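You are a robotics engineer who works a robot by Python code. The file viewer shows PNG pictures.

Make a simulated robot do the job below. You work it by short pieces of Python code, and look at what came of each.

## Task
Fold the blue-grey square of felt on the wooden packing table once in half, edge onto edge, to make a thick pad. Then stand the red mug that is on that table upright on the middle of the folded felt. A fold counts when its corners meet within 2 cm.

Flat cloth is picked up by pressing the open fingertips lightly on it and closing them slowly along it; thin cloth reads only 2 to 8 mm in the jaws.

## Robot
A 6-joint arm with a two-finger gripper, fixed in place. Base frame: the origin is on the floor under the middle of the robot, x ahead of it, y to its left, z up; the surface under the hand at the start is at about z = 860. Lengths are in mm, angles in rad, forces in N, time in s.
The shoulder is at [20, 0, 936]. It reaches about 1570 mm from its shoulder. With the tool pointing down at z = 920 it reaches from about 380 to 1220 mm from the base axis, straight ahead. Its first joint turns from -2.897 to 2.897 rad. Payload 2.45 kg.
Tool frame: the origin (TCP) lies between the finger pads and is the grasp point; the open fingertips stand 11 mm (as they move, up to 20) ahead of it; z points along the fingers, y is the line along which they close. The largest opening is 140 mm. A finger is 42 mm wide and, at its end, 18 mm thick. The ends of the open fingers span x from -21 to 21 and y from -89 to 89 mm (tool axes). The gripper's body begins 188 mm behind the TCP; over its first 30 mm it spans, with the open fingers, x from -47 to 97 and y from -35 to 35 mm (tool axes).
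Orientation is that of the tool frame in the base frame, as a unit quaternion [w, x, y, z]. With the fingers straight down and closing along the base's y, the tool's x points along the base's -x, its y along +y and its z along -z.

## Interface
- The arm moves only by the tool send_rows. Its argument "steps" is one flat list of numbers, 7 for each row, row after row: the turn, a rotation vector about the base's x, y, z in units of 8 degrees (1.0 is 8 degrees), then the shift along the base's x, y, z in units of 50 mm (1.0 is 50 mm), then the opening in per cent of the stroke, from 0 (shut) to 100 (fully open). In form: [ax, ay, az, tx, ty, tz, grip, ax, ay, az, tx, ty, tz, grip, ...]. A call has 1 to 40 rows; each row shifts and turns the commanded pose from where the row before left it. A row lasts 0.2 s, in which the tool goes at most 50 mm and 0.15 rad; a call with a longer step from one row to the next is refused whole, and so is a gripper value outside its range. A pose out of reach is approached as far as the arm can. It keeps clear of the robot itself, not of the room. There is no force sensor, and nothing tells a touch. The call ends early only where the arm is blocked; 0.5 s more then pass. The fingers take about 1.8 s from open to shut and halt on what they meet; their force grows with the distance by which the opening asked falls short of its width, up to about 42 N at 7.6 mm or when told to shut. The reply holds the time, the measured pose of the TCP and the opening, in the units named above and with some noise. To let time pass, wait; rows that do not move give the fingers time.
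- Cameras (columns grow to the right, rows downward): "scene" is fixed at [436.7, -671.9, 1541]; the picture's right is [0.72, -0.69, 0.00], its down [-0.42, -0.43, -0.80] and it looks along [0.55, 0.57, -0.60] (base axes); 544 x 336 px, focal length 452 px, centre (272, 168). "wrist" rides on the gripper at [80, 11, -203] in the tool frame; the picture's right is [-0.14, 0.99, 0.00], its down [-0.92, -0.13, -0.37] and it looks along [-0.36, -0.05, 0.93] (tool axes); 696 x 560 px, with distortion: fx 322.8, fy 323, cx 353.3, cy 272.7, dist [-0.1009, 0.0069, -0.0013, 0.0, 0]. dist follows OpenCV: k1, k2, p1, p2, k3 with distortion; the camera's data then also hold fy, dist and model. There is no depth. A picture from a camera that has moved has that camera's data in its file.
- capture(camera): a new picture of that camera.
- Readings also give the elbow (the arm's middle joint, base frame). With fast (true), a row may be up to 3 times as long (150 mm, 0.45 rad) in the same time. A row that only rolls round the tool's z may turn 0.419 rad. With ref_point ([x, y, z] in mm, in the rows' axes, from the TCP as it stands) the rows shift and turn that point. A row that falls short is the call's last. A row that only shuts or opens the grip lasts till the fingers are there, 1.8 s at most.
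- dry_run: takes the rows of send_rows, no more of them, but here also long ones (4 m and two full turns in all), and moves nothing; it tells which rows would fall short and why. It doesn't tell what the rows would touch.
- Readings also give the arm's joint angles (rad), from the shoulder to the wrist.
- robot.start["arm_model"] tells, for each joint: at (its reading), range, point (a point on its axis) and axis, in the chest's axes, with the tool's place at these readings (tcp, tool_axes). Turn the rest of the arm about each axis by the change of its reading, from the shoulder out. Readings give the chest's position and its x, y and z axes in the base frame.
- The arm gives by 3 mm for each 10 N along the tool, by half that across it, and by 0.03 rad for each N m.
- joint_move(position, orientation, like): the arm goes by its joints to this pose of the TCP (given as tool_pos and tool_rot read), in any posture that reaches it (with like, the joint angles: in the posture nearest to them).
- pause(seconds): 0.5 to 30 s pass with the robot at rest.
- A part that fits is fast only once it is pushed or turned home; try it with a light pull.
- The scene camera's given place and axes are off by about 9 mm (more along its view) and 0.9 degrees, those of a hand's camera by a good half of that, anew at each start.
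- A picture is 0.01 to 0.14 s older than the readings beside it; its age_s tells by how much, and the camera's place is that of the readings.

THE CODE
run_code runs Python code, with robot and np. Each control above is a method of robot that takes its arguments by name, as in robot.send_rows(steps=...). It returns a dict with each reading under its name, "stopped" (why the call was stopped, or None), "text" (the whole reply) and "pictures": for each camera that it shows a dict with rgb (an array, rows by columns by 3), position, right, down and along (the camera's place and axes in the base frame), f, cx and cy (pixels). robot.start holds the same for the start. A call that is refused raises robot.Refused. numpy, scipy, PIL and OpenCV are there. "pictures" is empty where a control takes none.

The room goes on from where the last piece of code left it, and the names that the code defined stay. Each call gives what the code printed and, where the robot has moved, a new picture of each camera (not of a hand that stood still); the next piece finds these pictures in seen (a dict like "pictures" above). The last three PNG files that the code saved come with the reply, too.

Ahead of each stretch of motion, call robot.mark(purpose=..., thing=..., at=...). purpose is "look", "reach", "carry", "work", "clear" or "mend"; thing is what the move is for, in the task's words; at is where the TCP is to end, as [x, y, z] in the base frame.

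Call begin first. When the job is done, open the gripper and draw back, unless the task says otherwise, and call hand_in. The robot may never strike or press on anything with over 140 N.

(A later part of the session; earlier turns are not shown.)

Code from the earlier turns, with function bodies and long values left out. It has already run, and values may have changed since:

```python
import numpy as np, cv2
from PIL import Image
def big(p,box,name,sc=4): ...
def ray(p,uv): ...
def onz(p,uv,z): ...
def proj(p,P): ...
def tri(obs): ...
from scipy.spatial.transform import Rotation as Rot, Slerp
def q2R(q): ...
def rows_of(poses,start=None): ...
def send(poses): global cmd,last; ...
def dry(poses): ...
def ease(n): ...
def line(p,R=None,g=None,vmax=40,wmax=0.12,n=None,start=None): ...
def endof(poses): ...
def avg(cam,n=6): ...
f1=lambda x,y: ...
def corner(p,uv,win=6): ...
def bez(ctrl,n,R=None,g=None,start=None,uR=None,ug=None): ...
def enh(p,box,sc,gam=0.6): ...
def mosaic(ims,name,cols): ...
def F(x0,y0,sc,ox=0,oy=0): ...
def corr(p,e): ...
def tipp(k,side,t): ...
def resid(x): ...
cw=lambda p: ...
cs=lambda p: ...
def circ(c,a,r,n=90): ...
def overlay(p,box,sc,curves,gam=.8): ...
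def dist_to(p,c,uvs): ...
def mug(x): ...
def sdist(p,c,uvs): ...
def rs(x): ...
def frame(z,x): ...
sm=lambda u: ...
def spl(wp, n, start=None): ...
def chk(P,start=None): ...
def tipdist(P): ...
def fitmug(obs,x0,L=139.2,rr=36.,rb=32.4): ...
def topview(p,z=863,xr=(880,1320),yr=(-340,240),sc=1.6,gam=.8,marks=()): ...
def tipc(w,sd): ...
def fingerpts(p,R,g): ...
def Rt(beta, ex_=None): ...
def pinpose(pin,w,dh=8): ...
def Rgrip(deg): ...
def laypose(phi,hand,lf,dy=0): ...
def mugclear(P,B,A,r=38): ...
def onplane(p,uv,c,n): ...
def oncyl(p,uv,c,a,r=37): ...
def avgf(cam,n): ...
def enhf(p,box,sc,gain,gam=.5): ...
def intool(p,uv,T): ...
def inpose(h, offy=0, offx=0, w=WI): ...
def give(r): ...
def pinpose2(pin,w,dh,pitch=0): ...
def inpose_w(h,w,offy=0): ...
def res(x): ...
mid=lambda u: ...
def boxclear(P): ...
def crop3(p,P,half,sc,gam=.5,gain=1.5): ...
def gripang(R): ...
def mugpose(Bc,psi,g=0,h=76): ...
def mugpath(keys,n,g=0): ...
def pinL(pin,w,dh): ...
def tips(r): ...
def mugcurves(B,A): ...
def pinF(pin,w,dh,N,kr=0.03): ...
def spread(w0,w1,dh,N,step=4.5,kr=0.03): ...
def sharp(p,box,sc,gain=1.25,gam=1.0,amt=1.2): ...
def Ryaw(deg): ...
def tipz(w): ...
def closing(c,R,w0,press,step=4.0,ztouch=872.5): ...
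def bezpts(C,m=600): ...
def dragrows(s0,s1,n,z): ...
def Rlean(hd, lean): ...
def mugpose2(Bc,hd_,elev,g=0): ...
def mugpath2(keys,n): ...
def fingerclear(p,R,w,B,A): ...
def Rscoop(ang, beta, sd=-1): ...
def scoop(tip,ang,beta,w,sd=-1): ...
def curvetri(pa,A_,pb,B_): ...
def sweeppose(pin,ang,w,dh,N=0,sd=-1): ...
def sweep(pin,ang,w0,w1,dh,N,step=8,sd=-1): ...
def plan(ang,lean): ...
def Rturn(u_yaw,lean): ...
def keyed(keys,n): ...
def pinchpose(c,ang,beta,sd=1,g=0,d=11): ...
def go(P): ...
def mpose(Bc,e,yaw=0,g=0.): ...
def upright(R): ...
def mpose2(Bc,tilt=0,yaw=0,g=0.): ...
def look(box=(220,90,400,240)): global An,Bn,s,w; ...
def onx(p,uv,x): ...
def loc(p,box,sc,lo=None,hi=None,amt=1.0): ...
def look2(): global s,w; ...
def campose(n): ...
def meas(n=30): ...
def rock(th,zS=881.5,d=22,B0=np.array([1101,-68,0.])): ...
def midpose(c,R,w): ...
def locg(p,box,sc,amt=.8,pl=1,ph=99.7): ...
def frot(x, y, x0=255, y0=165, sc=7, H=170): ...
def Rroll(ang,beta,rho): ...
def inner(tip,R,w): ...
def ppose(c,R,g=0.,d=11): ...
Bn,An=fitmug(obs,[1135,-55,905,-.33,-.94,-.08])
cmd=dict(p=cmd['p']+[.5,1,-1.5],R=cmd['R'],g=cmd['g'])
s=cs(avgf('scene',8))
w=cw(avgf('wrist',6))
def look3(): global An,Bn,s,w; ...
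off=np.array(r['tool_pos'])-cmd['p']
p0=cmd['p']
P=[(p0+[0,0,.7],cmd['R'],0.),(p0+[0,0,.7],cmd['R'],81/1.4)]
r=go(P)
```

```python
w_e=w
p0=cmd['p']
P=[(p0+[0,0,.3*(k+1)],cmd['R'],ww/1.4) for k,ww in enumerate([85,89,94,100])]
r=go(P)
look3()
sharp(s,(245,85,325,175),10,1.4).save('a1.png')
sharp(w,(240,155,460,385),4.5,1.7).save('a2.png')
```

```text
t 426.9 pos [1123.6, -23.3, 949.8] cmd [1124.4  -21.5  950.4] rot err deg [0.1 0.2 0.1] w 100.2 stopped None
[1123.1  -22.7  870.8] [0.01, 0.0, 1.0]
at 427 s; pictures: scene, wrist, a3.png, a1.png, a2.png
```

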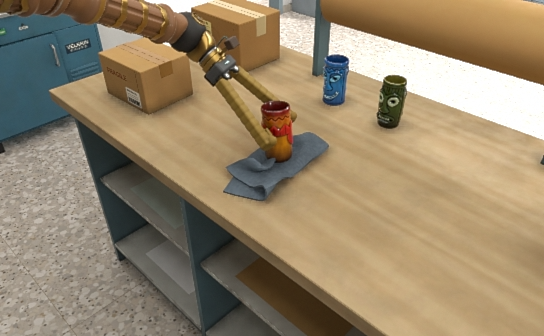

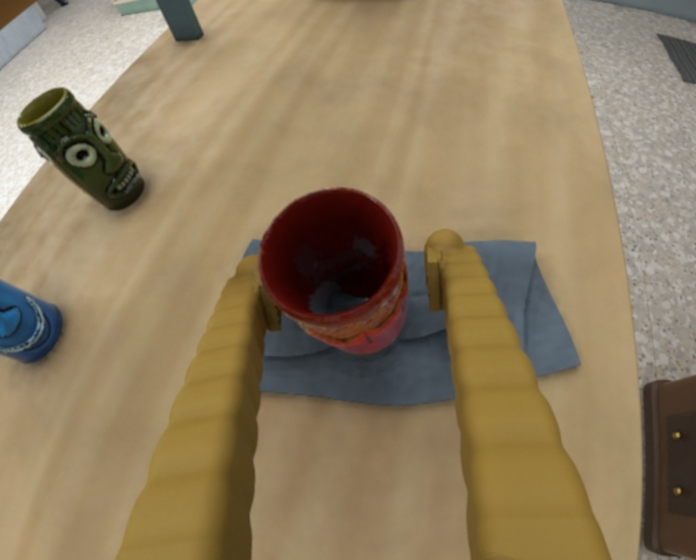

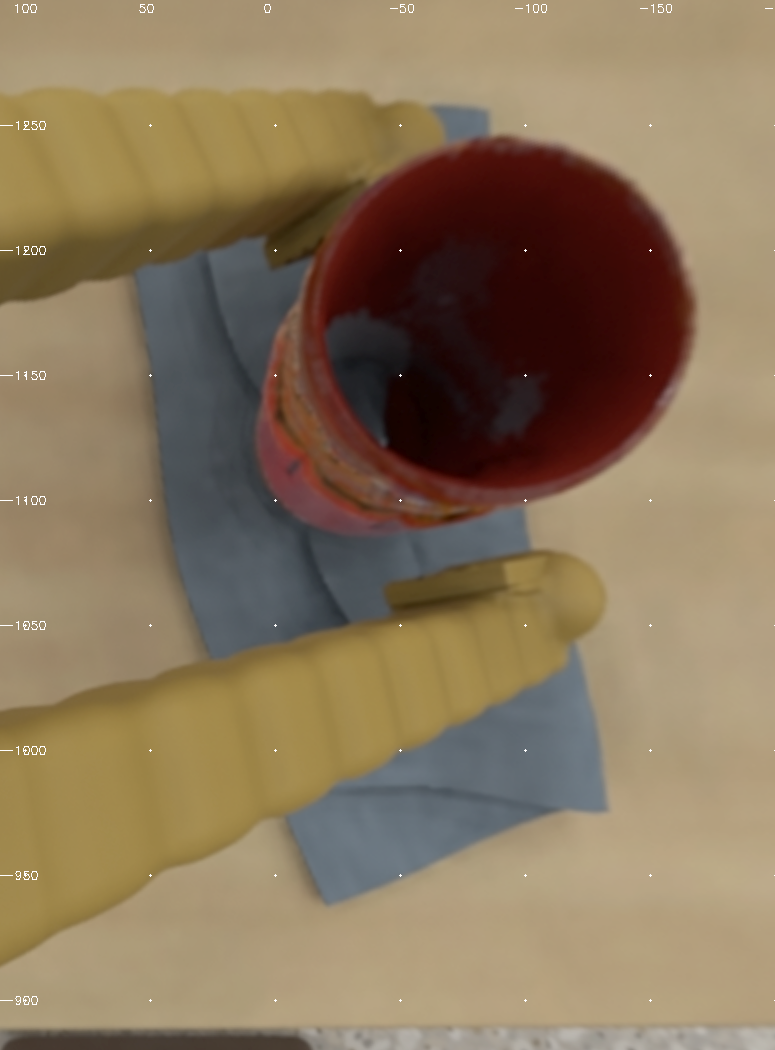

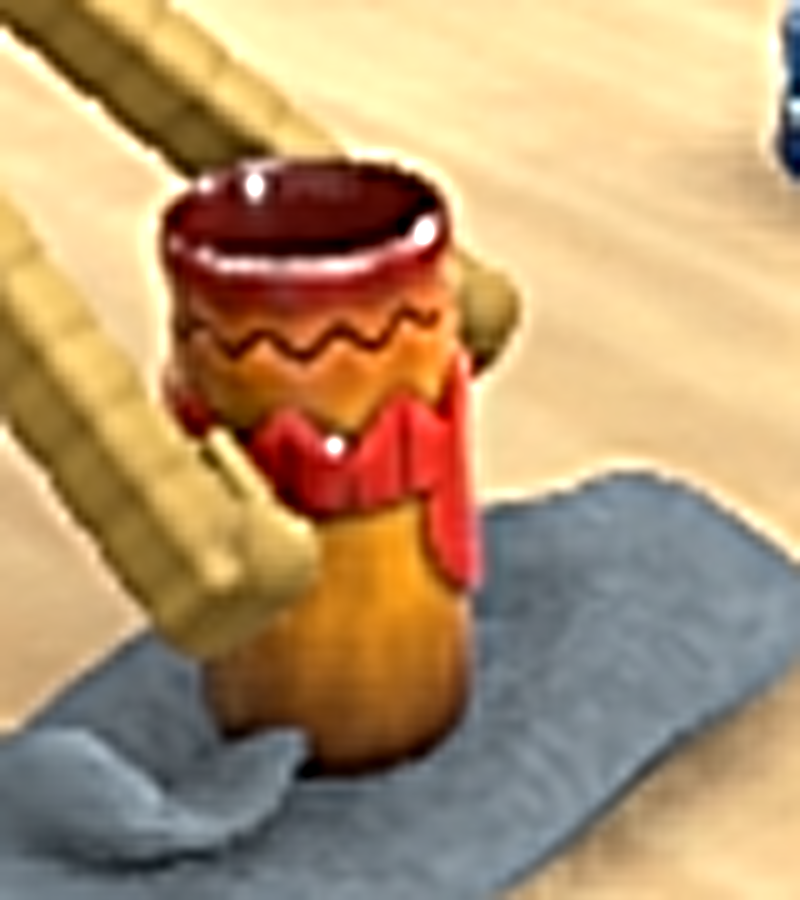

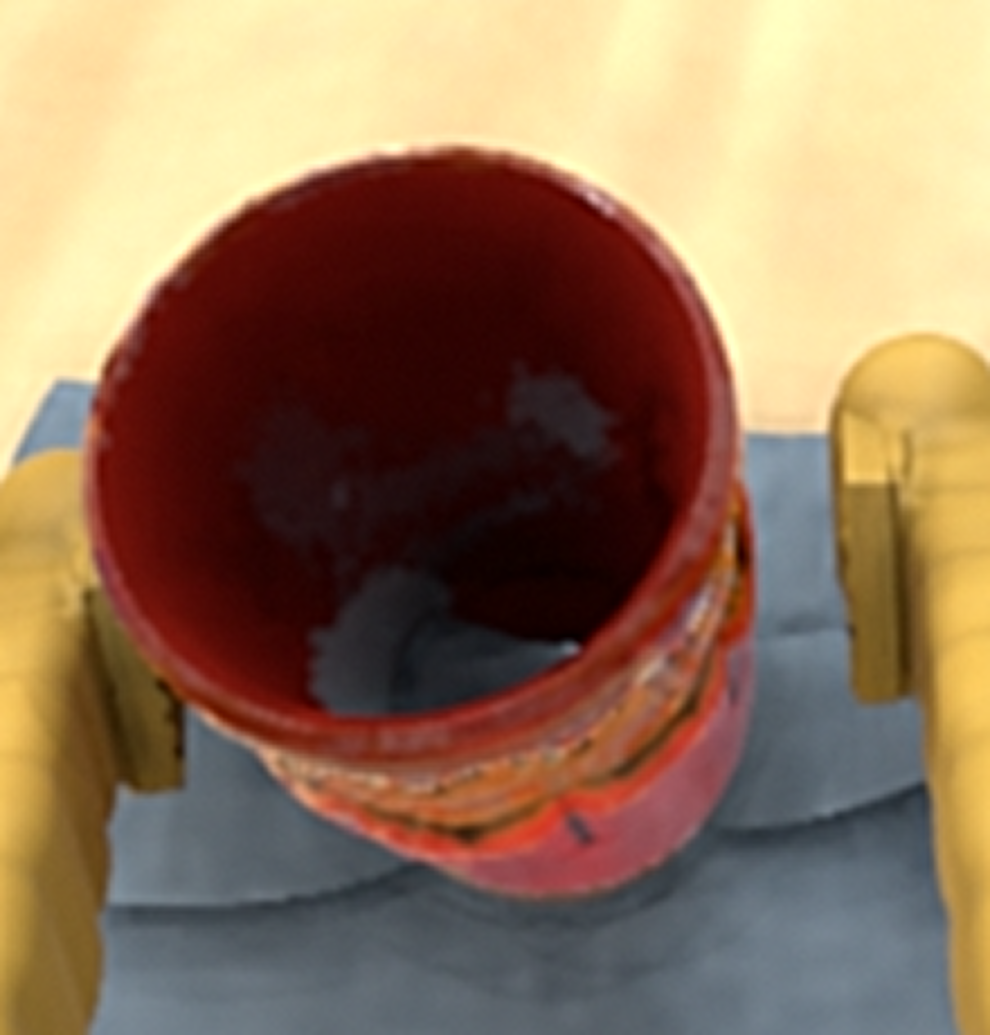

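```python
fs=F(245,85,10);fw=F(240,155,4.5)
obs=[(s,'rim',[fs(*q) for q in [(160,225),(185,185),(250,160),(330,153),(405,168),(448,205)]],.5),
     (w,'rim',[fw(*q) for q in [(83,490),(105,365),(200,245),(330,165),(460,145),(600,190),(700,300),(742,430)]],1),
     (s,'base',[fs(*q) for q in [(310,778),(360,777),(420,762),(455,728)]],.7)]
Bs,As=fitmug(obs,[1125,-22,872,0,.1,1])
print(fingerclear(np.array(r['tool_pos']),q2R(r['tool_rot']),100,Bs,As))
mosaic([overlay(s,(245,85,325,175),8,mugcurves(Bs,As)),overlay(w,(240,155,460,385),3,mugcurves(Bs,As))],'a3.png',2)
print(robot.pause(seconds=3)['t'])
w2=cw(avgf('wrist',10))
d=np.abs(w2['f32']-w['f32'])[180:350,250:420];print(d.mean(),d.max())
```

```text
base [1122.8  -25.4  869.4] axis [0.017, 0.118, 0.993] elev 83.2 rin 31.5 [ 0.  -0.5  0.4  0.6  0.7  0.6  0.4 -0.6  0.2 -1.   0.3  1.   0.1 -1.5
  0.5 -0.7 -0.5 -0.2 -0.1  0. ]
[(np.float64(1.3), 128), (np.float64(9.8), 101)]
429.9
0.9182029988465976 31.299999999999997
at 430 s; pictures: scene, wrist, a3.png
```

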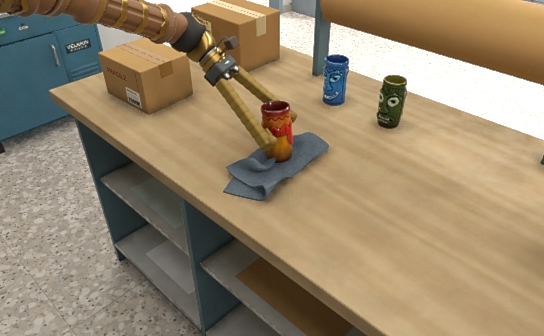

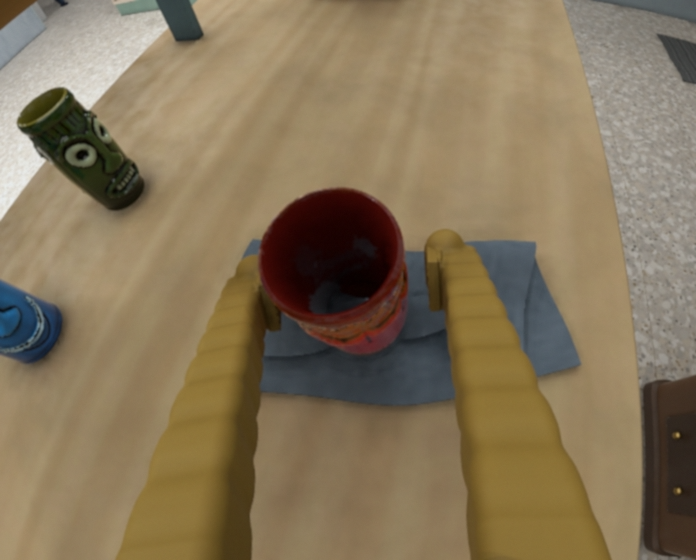

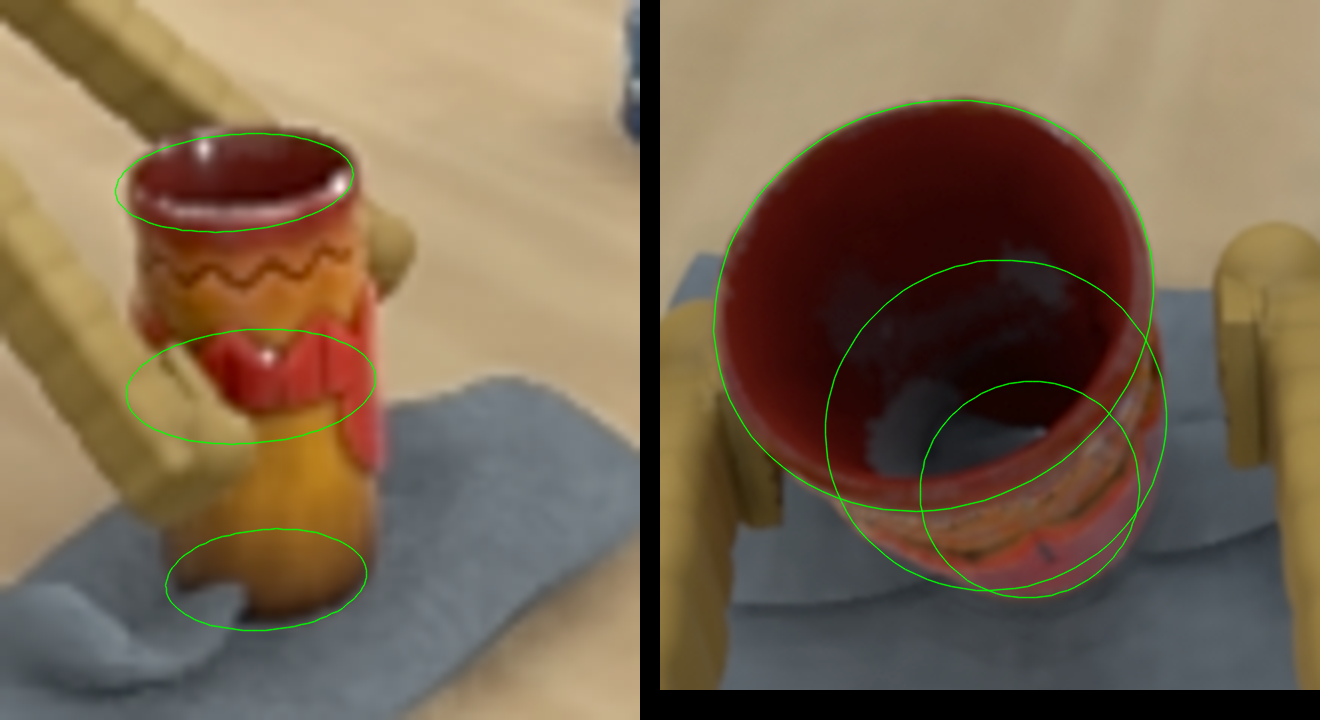

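```python
import inspect
np.set_printoptions(precision=2,suppress=True)
s=cs(avgf('scene',16));w=cw(avgf('wrist',10))
overlay(s,(215,70,345,215),7,mugcurves(Bs,As)).save('a1.png')
sharp(w,(0,0,696,560),1.6,1.1).save('a2.png')
loc(s,(215,70,345,215),7).save('a3.png')
print(last['tool_pos'],last['width'],last['joints'] if 'joints' in last else last.keys())
```

```text
[1123.6, -23.3, 949.8] 100.2 dict_keys(['stopped', 'text', 't', 'tool_pos', 'tool_rot', 'width', 'joint angles', 'elbow', "joints allow a turn about the tool's z of", 'chest position', 'chest axes', 'pictures'])
at 430 s; pictures: a1.png, a2.png, a3.png
```

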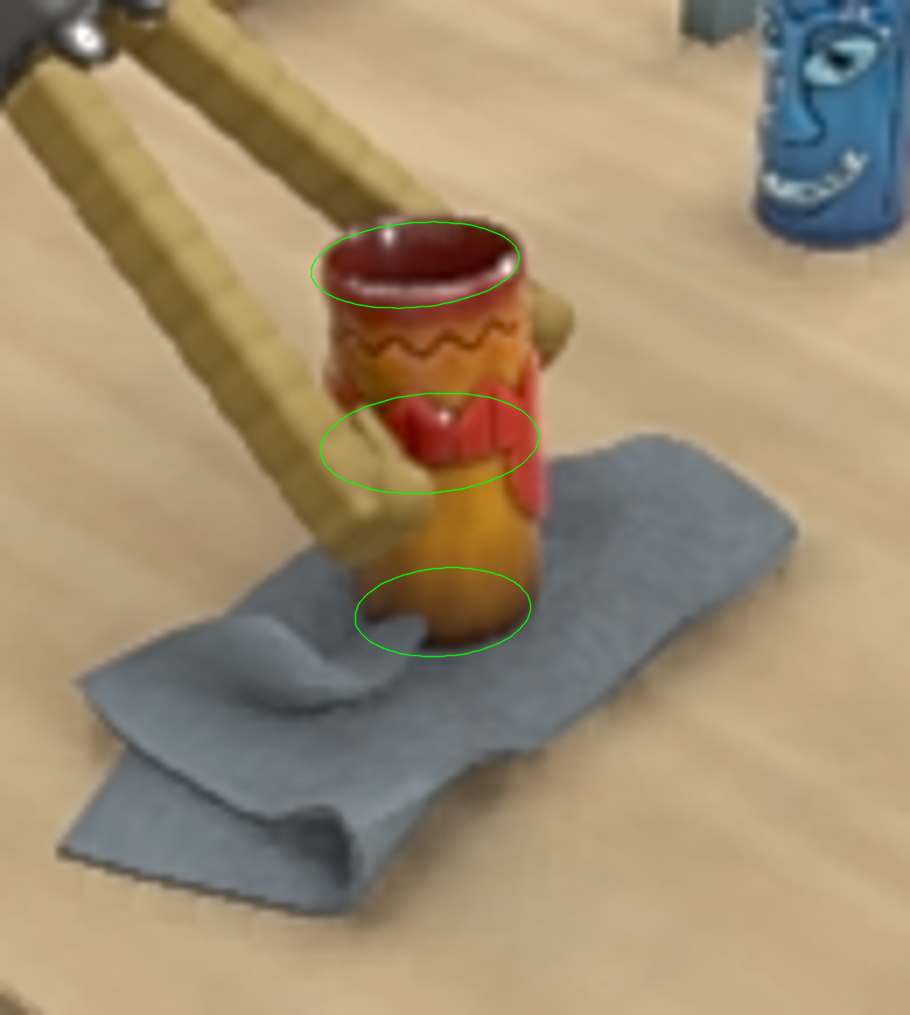

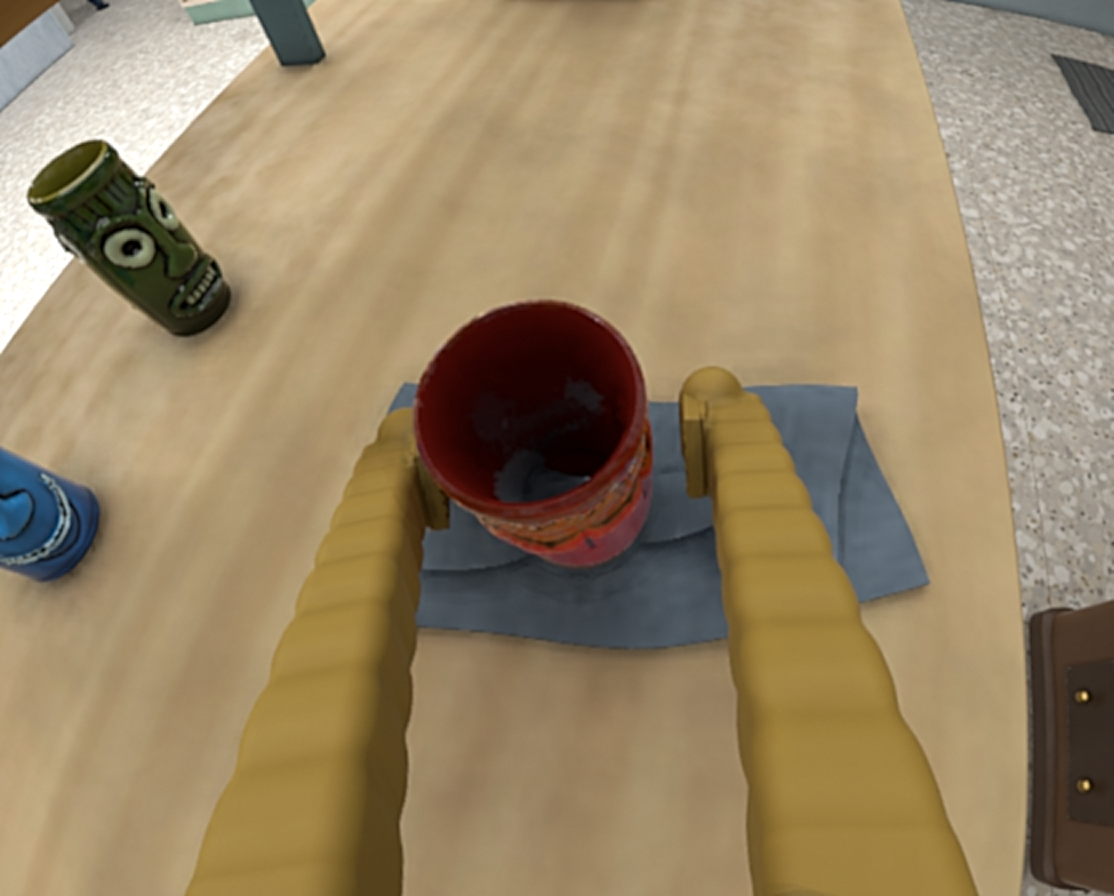

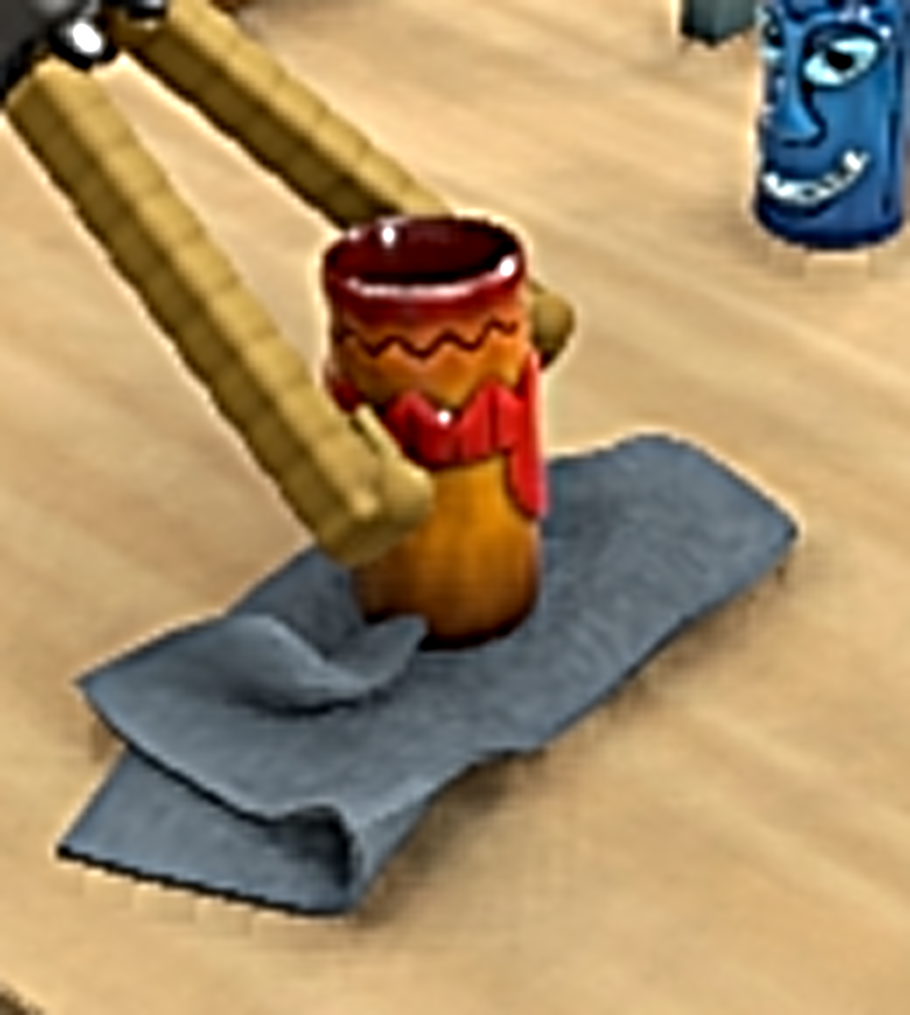

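```python
s0=s;w0=w
robot.mark(purpose='clear',thing='red mug',at=[float(x) for x in cmd['p']])
r=go([(cmd['p'],cmd['R'],106/1.4),(cmd['p'],cmd['R'],112/1.4)])
s=cs(avgf('scene',16));w=cw(avgf('wrist',10))
def pair(pa,pb,box,sc,gain=1.1):
    a=sharp(pa,box,sc,gain);b=sharp(pb,box,sc,gain);im=Image.new('RGB',(a.width*2,a.height));im.paste(a,(0,0));im.paste(b,(a.width,0));return im
pair(s0,s,(245,90,310,175),9).save('a1.png')
pair(w0,w,(230,170,460,400),3).save('a2.png')
def shift(pa,pb,box):
    a=pa['f32'][box[1]:box[3],box[0]:box[2]].mean(2).astype(np.float32);b=pb['f32'][box[1]:box[3],box[0]:box[2]].mean(2).astype(np.float32)
    M=np.eye(2,3,dtype=np.float32)
    cc,M=cv2.findTransformECC(a,b,M,cv2.MOTION_TRANSLATION,(3,200,1e-6),None,1);return M[:,2],cc
print('rim',shift(s0,s,(262,104,289,123)),'low',shift(s0,s,(278,140,296,165)))
```

```text
t 430.6 pos [1123.9, -23.1, 949.8] cmd [1124.44  -21.5   950.45] rot err deg [0.01 0.07 0.45] w 112.2 stopped None
rim (array([-0.  , -0.01], dtype=float32), 0.997931452552584) low (array([-0.01, -0.  ], dtype=float32), 0.9993641604796254)
at 431 s; pictures: scene, wrist, a1.png, a2.png
```

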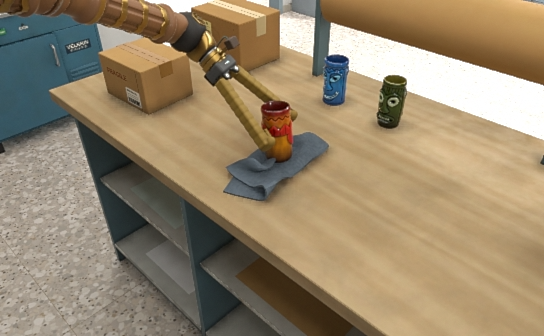

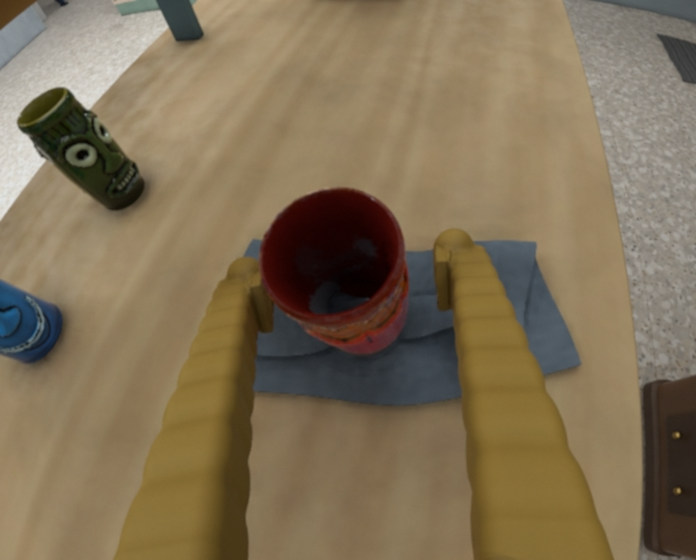

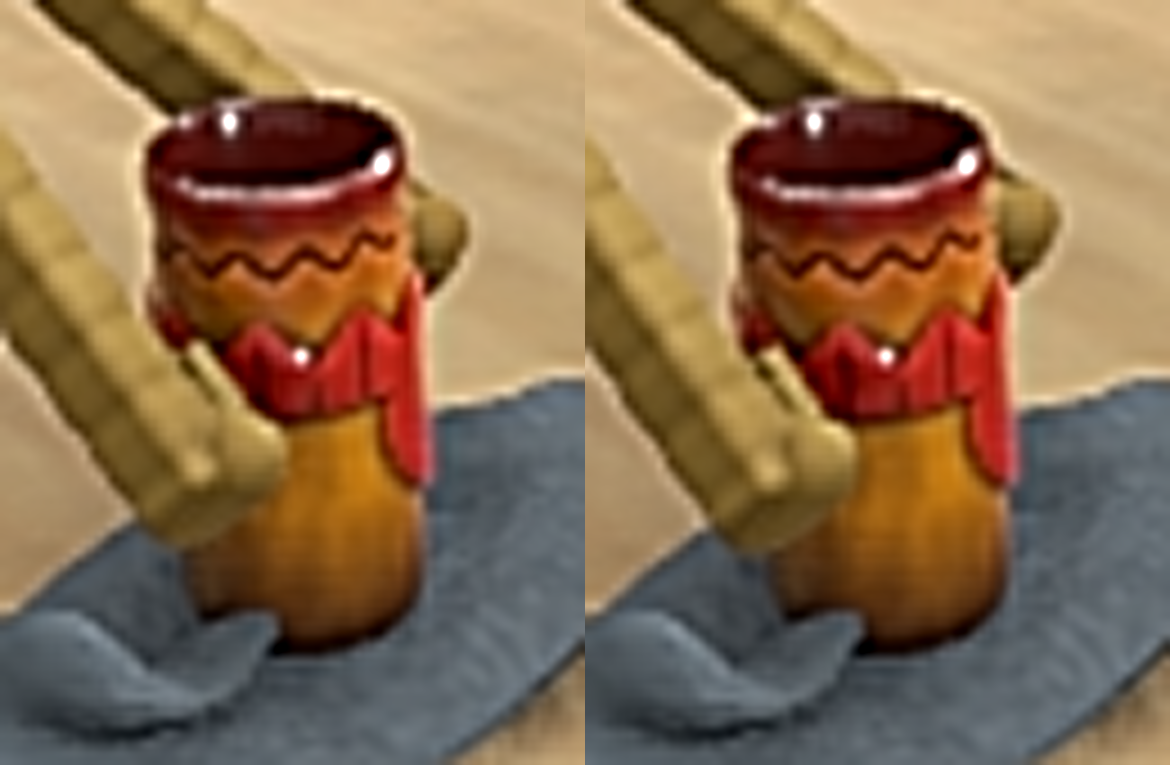

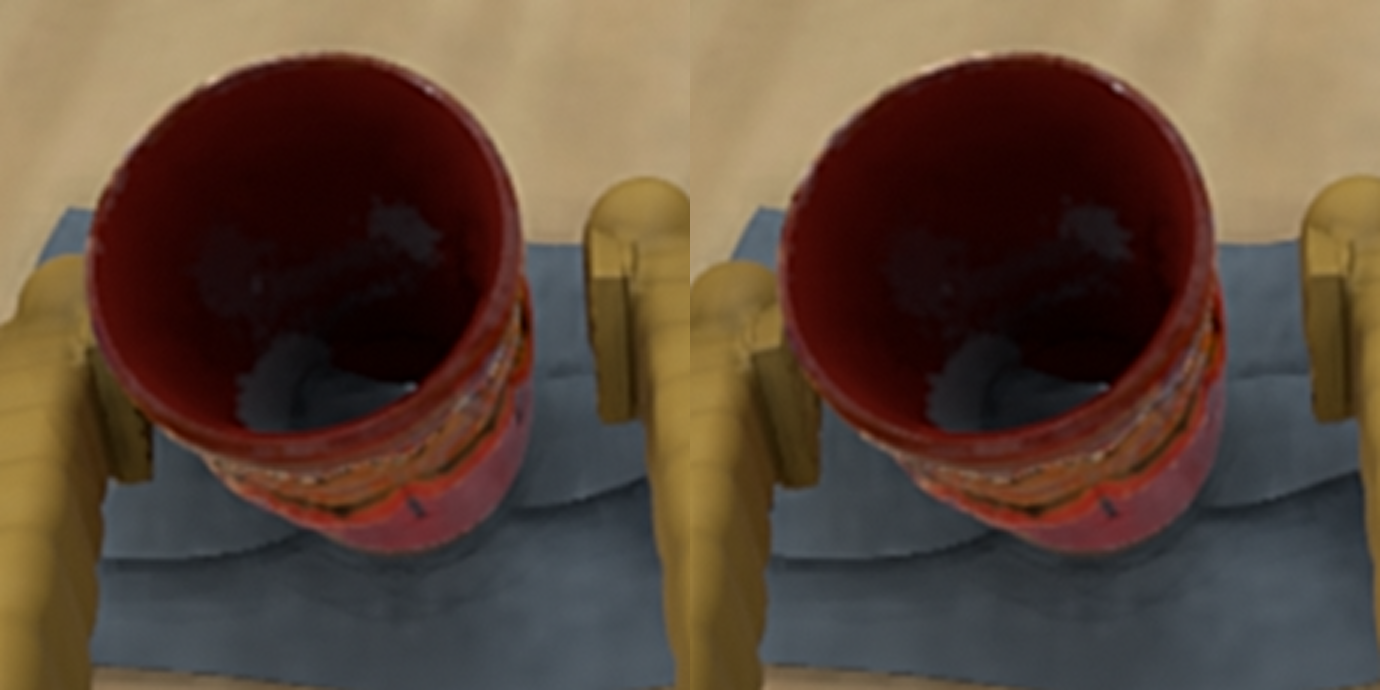

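```python
zt=cmd['R'].apply([0,0,1]);yt=cmd['R'].apply([0,1,0]);print(zt,yt,cmd['R'].apply([1,0,0]))
p0=cmd['p'].copy();R0=cmd['R']
for rho in (0,-20,-35,-50):
    R=Rroll(-70,60,rho);print(rho,np.degrees((R*R0.inv()).magnitude()).round(1),R.as_matrix().round(2).tolist())
Rv=Slerp([0,1],Rot.concatenate([R0,Rroll(-70,60,-30)]))(0.0)
p1=p0-zt*45-yt*4
p2=p0-zt*105+yt*8
p3=np.array([1035,85,1000.])
P=spl([(.35,p1,R0,122/1.4),(.68,p2,R0,115/1.4),(1,p3,R0,90/1.4)],12)
chk(P)
for p,R,g in P: print(p.round(0),round(g*1.4),fingerclear(p,R,g*1.4,Bs,As))
print(robot.dry_run(steps=rows_of(P)[0])['text'])
print(last['joint angles'])
```

```text
[ 0.24 -0.71 -0.66] [-0.95 -0.32  0.  ] [ 0.21 -0.62  0.75]
0 89.9 [[-0.94, -0.17, 0.3], [-0.34, 0.47, -0.81], [-0.0, -0.87, -0.5]]
-20 70.1 [[-0.82, -0.48, 0.3], [-0.48, 0.32, -0.81], [0.3, -0.81, -0.5]]
-35 55.4 [[-0.67, -0.68, 0.3], [-0.55, 0.19, -0.81], [0.5, -0.71, -0.5]]
-50 40.8 [[-0.47, -0.83, 0.3], [-0.58, 0.04, -0.81], [0.66, -0.56, -0.5]]
rows 12 max mm 23.6 max rad 0.0
[1124.  -18.  953.] 113 [(np.float64(8.8), 133), (np.float64(15.0), 102)]
[1122.  -10.  960.] 117 [(np.float64(13.4), 134), (np.float64(17.9), 102)]
[1120.   -0.  969.] 120 [(np.float64(19.0), 138), (np.float64(21.6), 102)]
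[1118.   10.  978.] 122 [(np.float64(23.8), 138), (np.float64(25.1), 127)]
[1114.   19.  988.] 122 [(np.float64(26.4), 139), (np.float64(28.5), 131)]
[1109.   29. 1001.] 120 [(np.float64(27.6), 146), (np.float64(33.4), 138)]
[1101.   39. 1013.] 118 [(np.float64(32.0), 158), (np.float64(42.1), 151)]
[1093.   49. 1019.] 115 [(np.float64(37.0), 165), (np.float64(52.7), 158)]
[1080.   60. 1017.] 111 [(np.float64(38.9), 163), (np.float64(65.0), 156)]
[1060.   72. 1010.] 102 [(np.float64(43.5), 157), (np.float64(82.2), 150)]
[1043.   81. 1003.] 94 [(np.float64(52.9), 150), (np.float64(98.3), 143)]
[1035.   85. 1000.] 90 [(np.float64(58.4), 146), (np.float64(105.4), 140)]
every row is in reach
[-0.197, 0.81, 0.0, 1.265, -0.958, 1.15, -1.255]
at 431 s; pictures: scene, wrist
```

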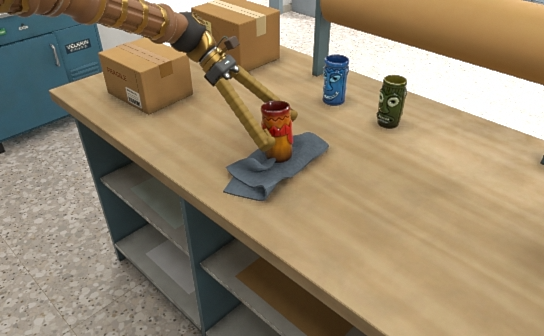

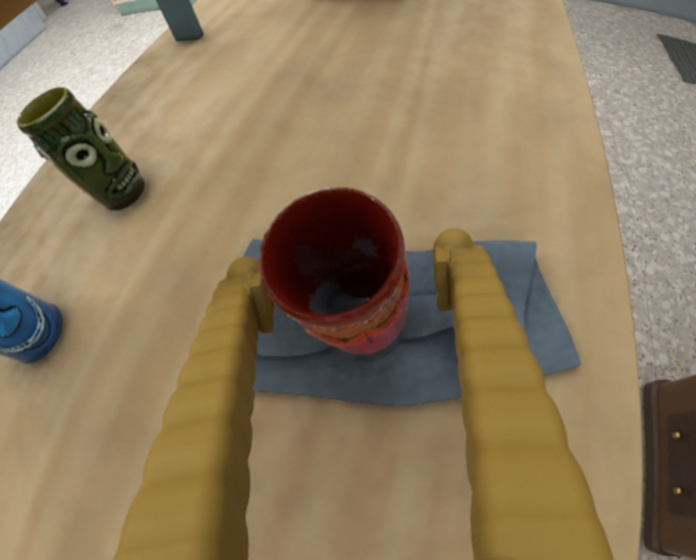

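```python
Rv=Slerp([0,1],Rot.concatenate([R0,Rroll(-70,60,-30)]))(0.12)
p3=np.array([1000,85,985.])
P=spl([(.3,p1,R0,122/1.4),(.55,p2,R0,115/1.4),(1,p3,Rv,90/1.4)],14)
chk(P);print([round(min(c[0] for c in fingerclear(p,R,g*1.4,Bs,As))) for p,R,g in P])
robot.mark(purpose='reach',thing='near top corner of the felt',at=[float(x) for x in p3])
r=go(P)
s=cs(avgf('scene',16));w=cw(avgf('wrist',10))
print('rim',shift(s0,s,(268,112,289,123)),'low',shift(s0,s,(278,140,296,165)))
loc(s,(215,90,345,215),8).save('a1.png')
loc(w,(60,160,520,460),3).save('a2.png')
topview(w,868,xr=(880,1300),yr=(-200,110),sc=2.5).save('a3.png')
```

```text
rows 14 max mm 22.1 max rad 0.029
[9, 13, 19, 24, 27, 29, 35, 38, 38, 40, 47, 58, 68, 72]
t 433.8 pos [998.3, 82.3, 984.1] cmd [1000.   85.  985.] rot err deg [-0.07 -0.24  0.32] w 90.9 stopped None
rim (array([ 0.02, -0.04], dtype=float32), 0.967094178823683) low (array([0.01, 0.02], dtype=float32), 0.9886534746766615)
at 434 s; pictures: scene, wrist, a1.png, a2.png, a3.png
```

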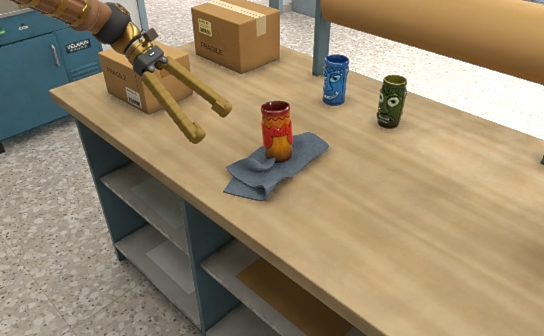

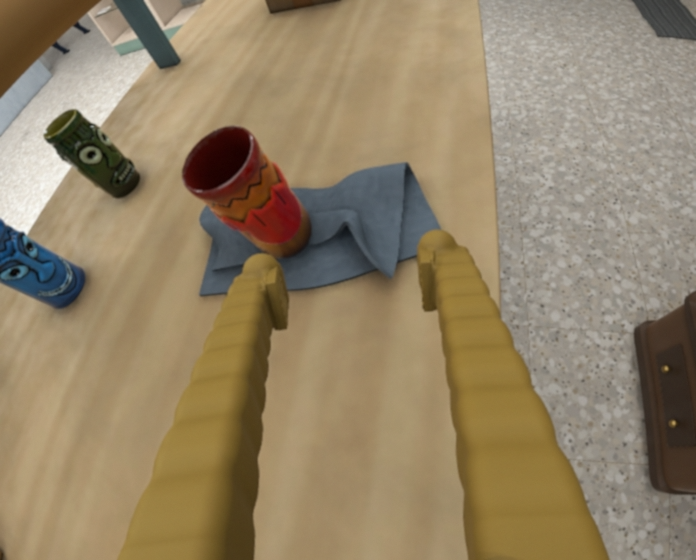

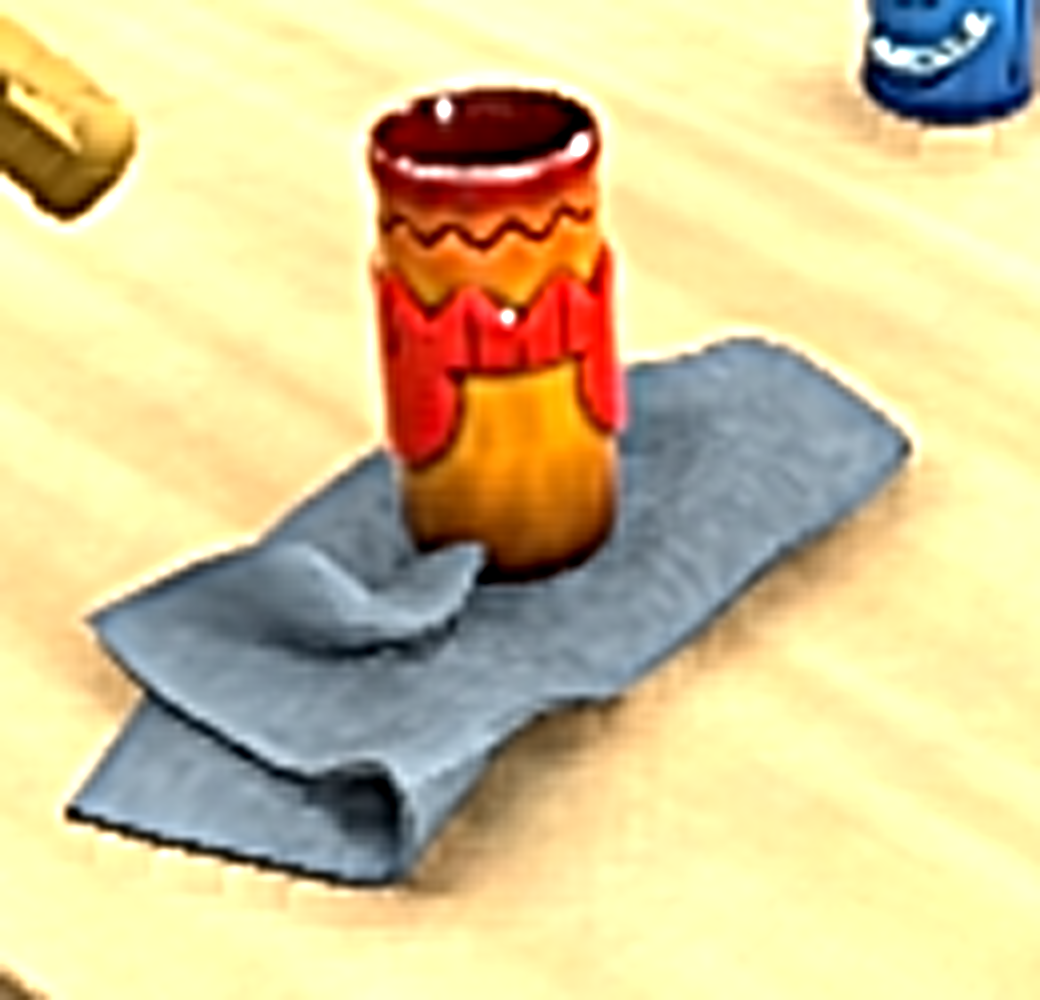

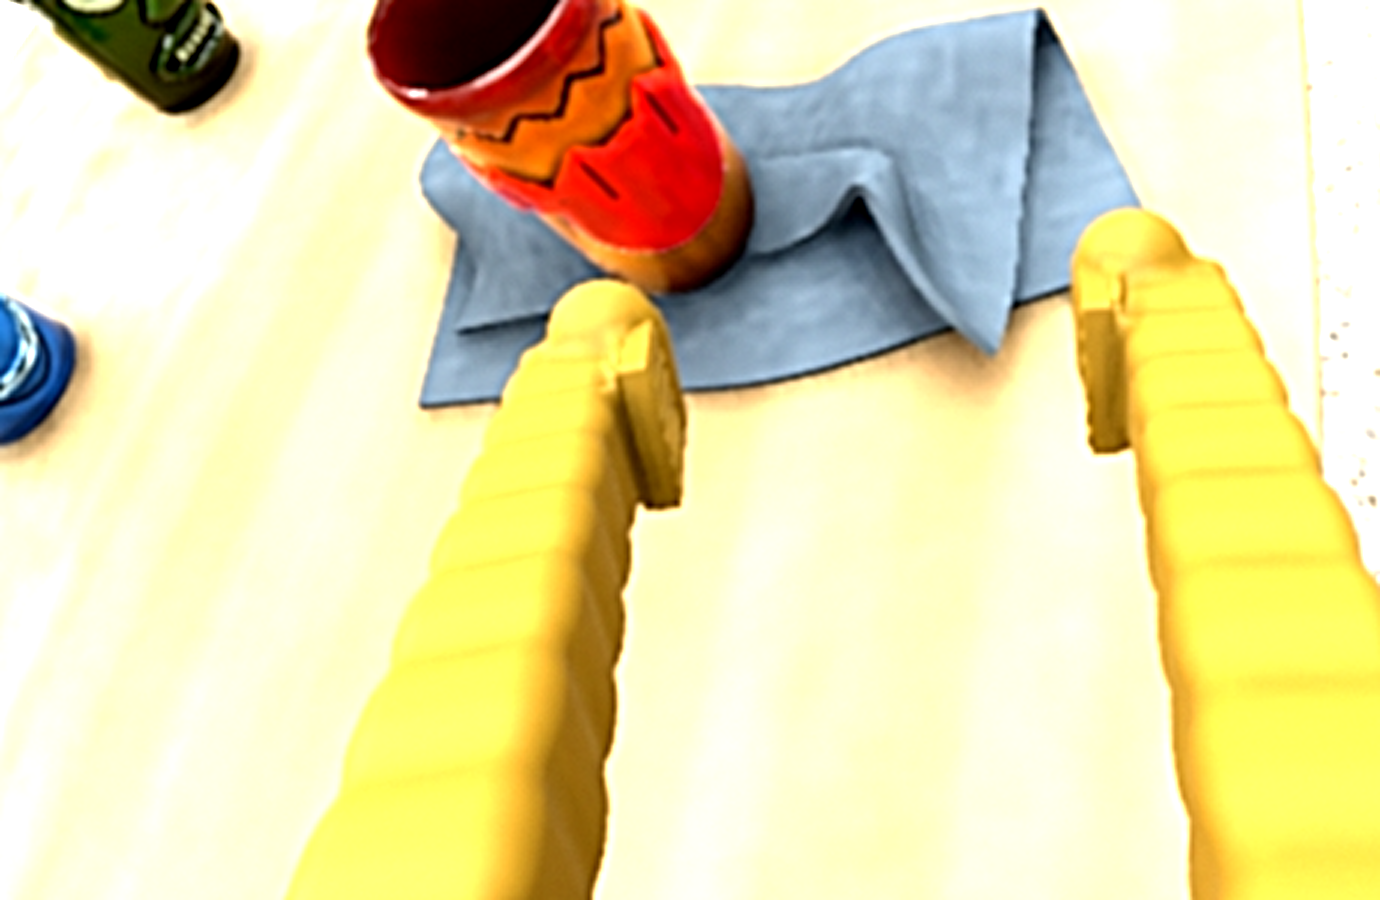

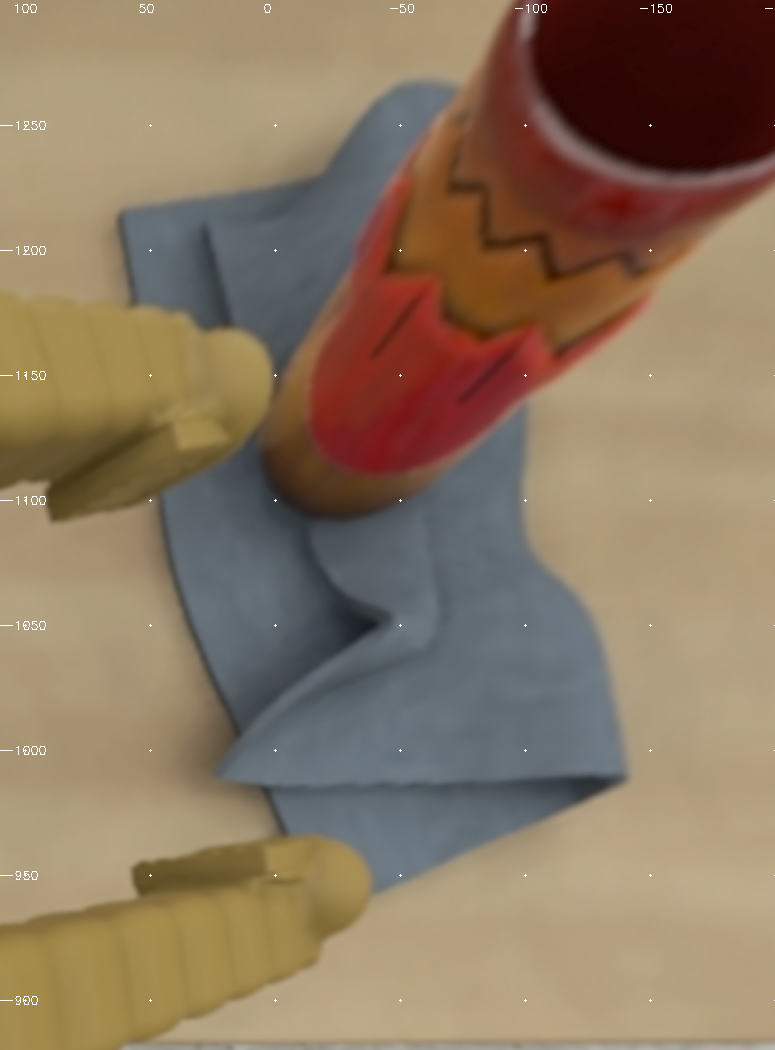

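```python
fs=F(215,90,8);fw=F(60,160,3)
print('NL',tri([(s,fs(88,622)),(w,fw(995,357))]))
print('free edge');curvetri(w,[fw(975,343),fw(950,320),fw(920,285),fw(890,235),fw(862,192)],s,[fs(88,622),fs(130,592),fs(190,565),fs(260,545),fs(300,543),fs(345,580)])
print('near edge');curvetri(w,[fw(1007,325),fw(1015,290),fw(1022,230),fw(1030,150),fw(1033,80),fw(1040,12)],s,[fs(88,622),fs(115,660),fs(150,692),fs(230,745),fs(300,775),fs(340,768),fs(375,765),fs(402,800),fs(405,875)])
print('NR',onz(s,fs(68,812),866),'fold',onz(s,fs(395,882),866))
print('FL',onz(w,fw(456,333),874),onz(w,fw(456,333),880),'FR',onz(w,fw(420,405),866))
wA=w;sA=s
```

```text
NL (array([989.84,  28.34, 877.83]), [np.float64(2.196453372963203), np.float64(2.196453372963002)])
free edge
[994.8  26.  880.5] 0.1 0.3
[1002.9   21.1  886.6] 0.2 0.9
[1013.4   12.1  893.6] 0.1 1.7
[1024.3   -1.8  902.1] 0.2 2.5
[1035.6  -15.7  907.2] 0.0 3.6
near edge
[985.   20.5 885.2] 1.1 0.0
[983.7   4.4 879.6] 0.0 1.1
[984.7 -23.7 874.3] 0.2 2.4
[984.7 -57.8 876.9] 0.1 3.4
[985.4 -83.9 886.2] 0.1 4.6
[ 985.4 -116.7  888.9] 0.0 7.2
NR [936.95 -25.67 866.  ] fold [ 981.84 -116.77  866.  ]
FL [1205.54   31.69  874.  ] [1200.14   34.5   880.  ] FR [1216.74   60.88  866.  ]
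at 434 s; pictures: none, as the robot has not moved
```

```python
angN=-115;RN=Rroll(angN,60,3);nN=np.array([np.cos(np.radians(angN)),np.sin(np.radians(angN)),0])
E=np.array([1019,5,0.])
def low(tip,R,w): return (np.array(tip,float)-R.apply(tipc(w,1)),R,w/1.4)
print('off',off)
pre=low(E-32*nN+[0,0,881],RN,44)
mid=(cmd['p']*.5+pre[0]*.5+[0,12,8],Slerp([0,1],Rot.concatenate([cmd['R'],RN]))(.62),60/1.4)
P=spl([(.5,*mid),(1,*pre)],16);chk(P)
for p,R,g in P:
    w_=g*1.4;print(p.round(0),round(w_),(p+R.apply(tipc(w_,1))).round(0),(p+R.apply(tipc(w_,-1))).round(0),round(min(c[0] for c in fingerclear(p,R,w_,Bs,As))),'wrist',(p-335*R.apply([0,0,1])).round(0))
st=dict(p=pre[0],R=RN,g=pre[2])
end=low([985,-33,880],Rroll(-85,60,0),4)
P2=line(*low(E+12*nN+[0,0,875],RN,44),n=4,start=st);P2+=line(*end,n=8,start=dict(p=P2[-1][0],R=RN,g=0))
print(robot.dry_run(steps=rows_of(P+P2)[0])['text'])
```

```text
off [-0.54  0.1  -0.55]
rows 16 max mm 10.3 max rad 0.21
[1000.   85.  984.] 89 [950.  66. 972.] [1055.   91.  986.] 70 wrist [ 915.  330. 1195.]
[1002.   84.  982.] 86 [952.  69. 967.] [1055.   85.  988.] 66 wrist [ 922.  338. 1185.]
[1003.   82.  979.] 82 [956.  73. 959.] [1054.   77.  989.] 62 wrist [ 935.  349. 1169.]
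[1005.   80.  975.] 78 [963.  77. 950.] [1051.   68.  991.] 60 wrist [ 954.  360. 1152.]
[1008.   77.  971.] 73 [971.  79. 942.] [1046.   59.  991.] 59 wrist [ 978.  367. 1136.]
[1010.   75.  967.] 68 [980.  80. 934.] [1040.   52.  990.] 56 wrist [1004.  371. 1123.]
[1012.   72.  962.] 63 [988.  79. 927.] [1035.   46.  988.] 55 wrist [1029.  370. 1113.]
[1014.   69.  958.] 60 [995.  78. 922.] [1031.   42.  984.] 55 wrist [1049.  367. 1107.]
[1016.   65.  952.] 57 [1002.   74.  916.] [1027.   38.  979.] 54 wrist [1067.  361. 1101.]
[1018.   59.  946.] 55 [1008.   68.  910.] [1024.   32.  973.] 52 wrist [1085.  351. 1096.]
[1021.   53.  939.] 52 [1015.   61.  903.] [1022.   26.  965.] 51 wrist [1103.  339. 1091.]
[1023.   46.  932.] 49 [1020.   54.  896.] [1019.   20.  957.] 51 wrist [1119.  326. 1088.]
[1025.   39.  925.] 47 [1025.   46.  890.] [1018.   15.  949.] 50 wrist [1132.  313. 1085.]
[1027.   34.  919.] 46 [1029.   40.  885.] [1017.   11.  943.] 49 wrist [1142.  302. 1083.]
[1028.   30.  915.] 44 [1032.   36.  882.] [1016.    8.  938.] 48 wrist [1149.  294. 1082.]
[1028.   29.  914.] 44 [1033.   34.  881.] [1016.    6.  936.] 47 wrist [1151.  292. 1082.]
every row is in reach
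at 434 s; pictures: scene, wrist
```

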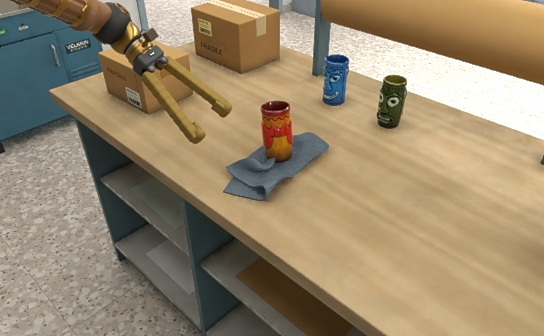

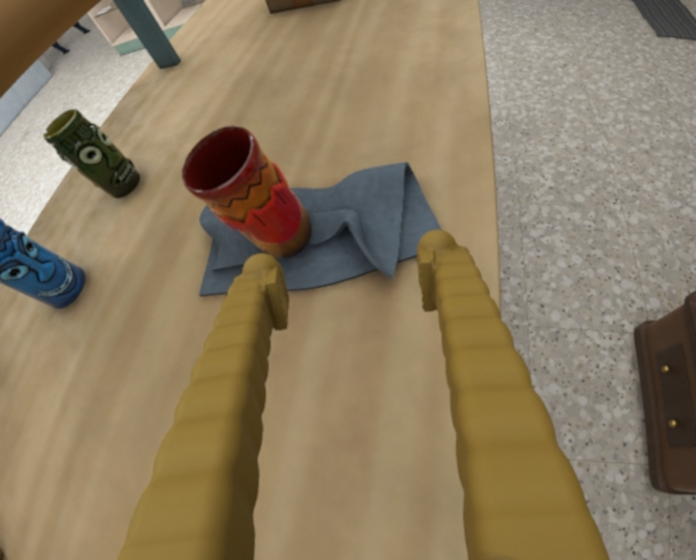

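```python
P=spl([(.55,*mid),(1,*pre)],23);chk(P)
robot.mark(purpose='reach',thing='near top corner of the felt',at=[float(x) for x in pre[0]])
r=go(P)
s=cs(avgf('scene',16));w=cw(avgf('wrist',10))
print(tips(r))
loc(s,(200,110,320,215),9,lo=30,hi=190).save('a1.png')
sharp(w,(200,120,520,400),4,1.3).save('a2.png')
```

```text
rows 23 max mm 8.0 max rad 0.132
t 439.1 pos [1029.2, 27.5, 913.5] cmd [1028.18   28.66  914.04] rot err deg [-0.63  0.14  0.07] w 43.7 stopped None
(array([1033.41,   32.42,  880.52]), array([1017.12,    5.59,  935.94]))
at 439 s; pictures: scene, wrist, a1.png, a2.png
```

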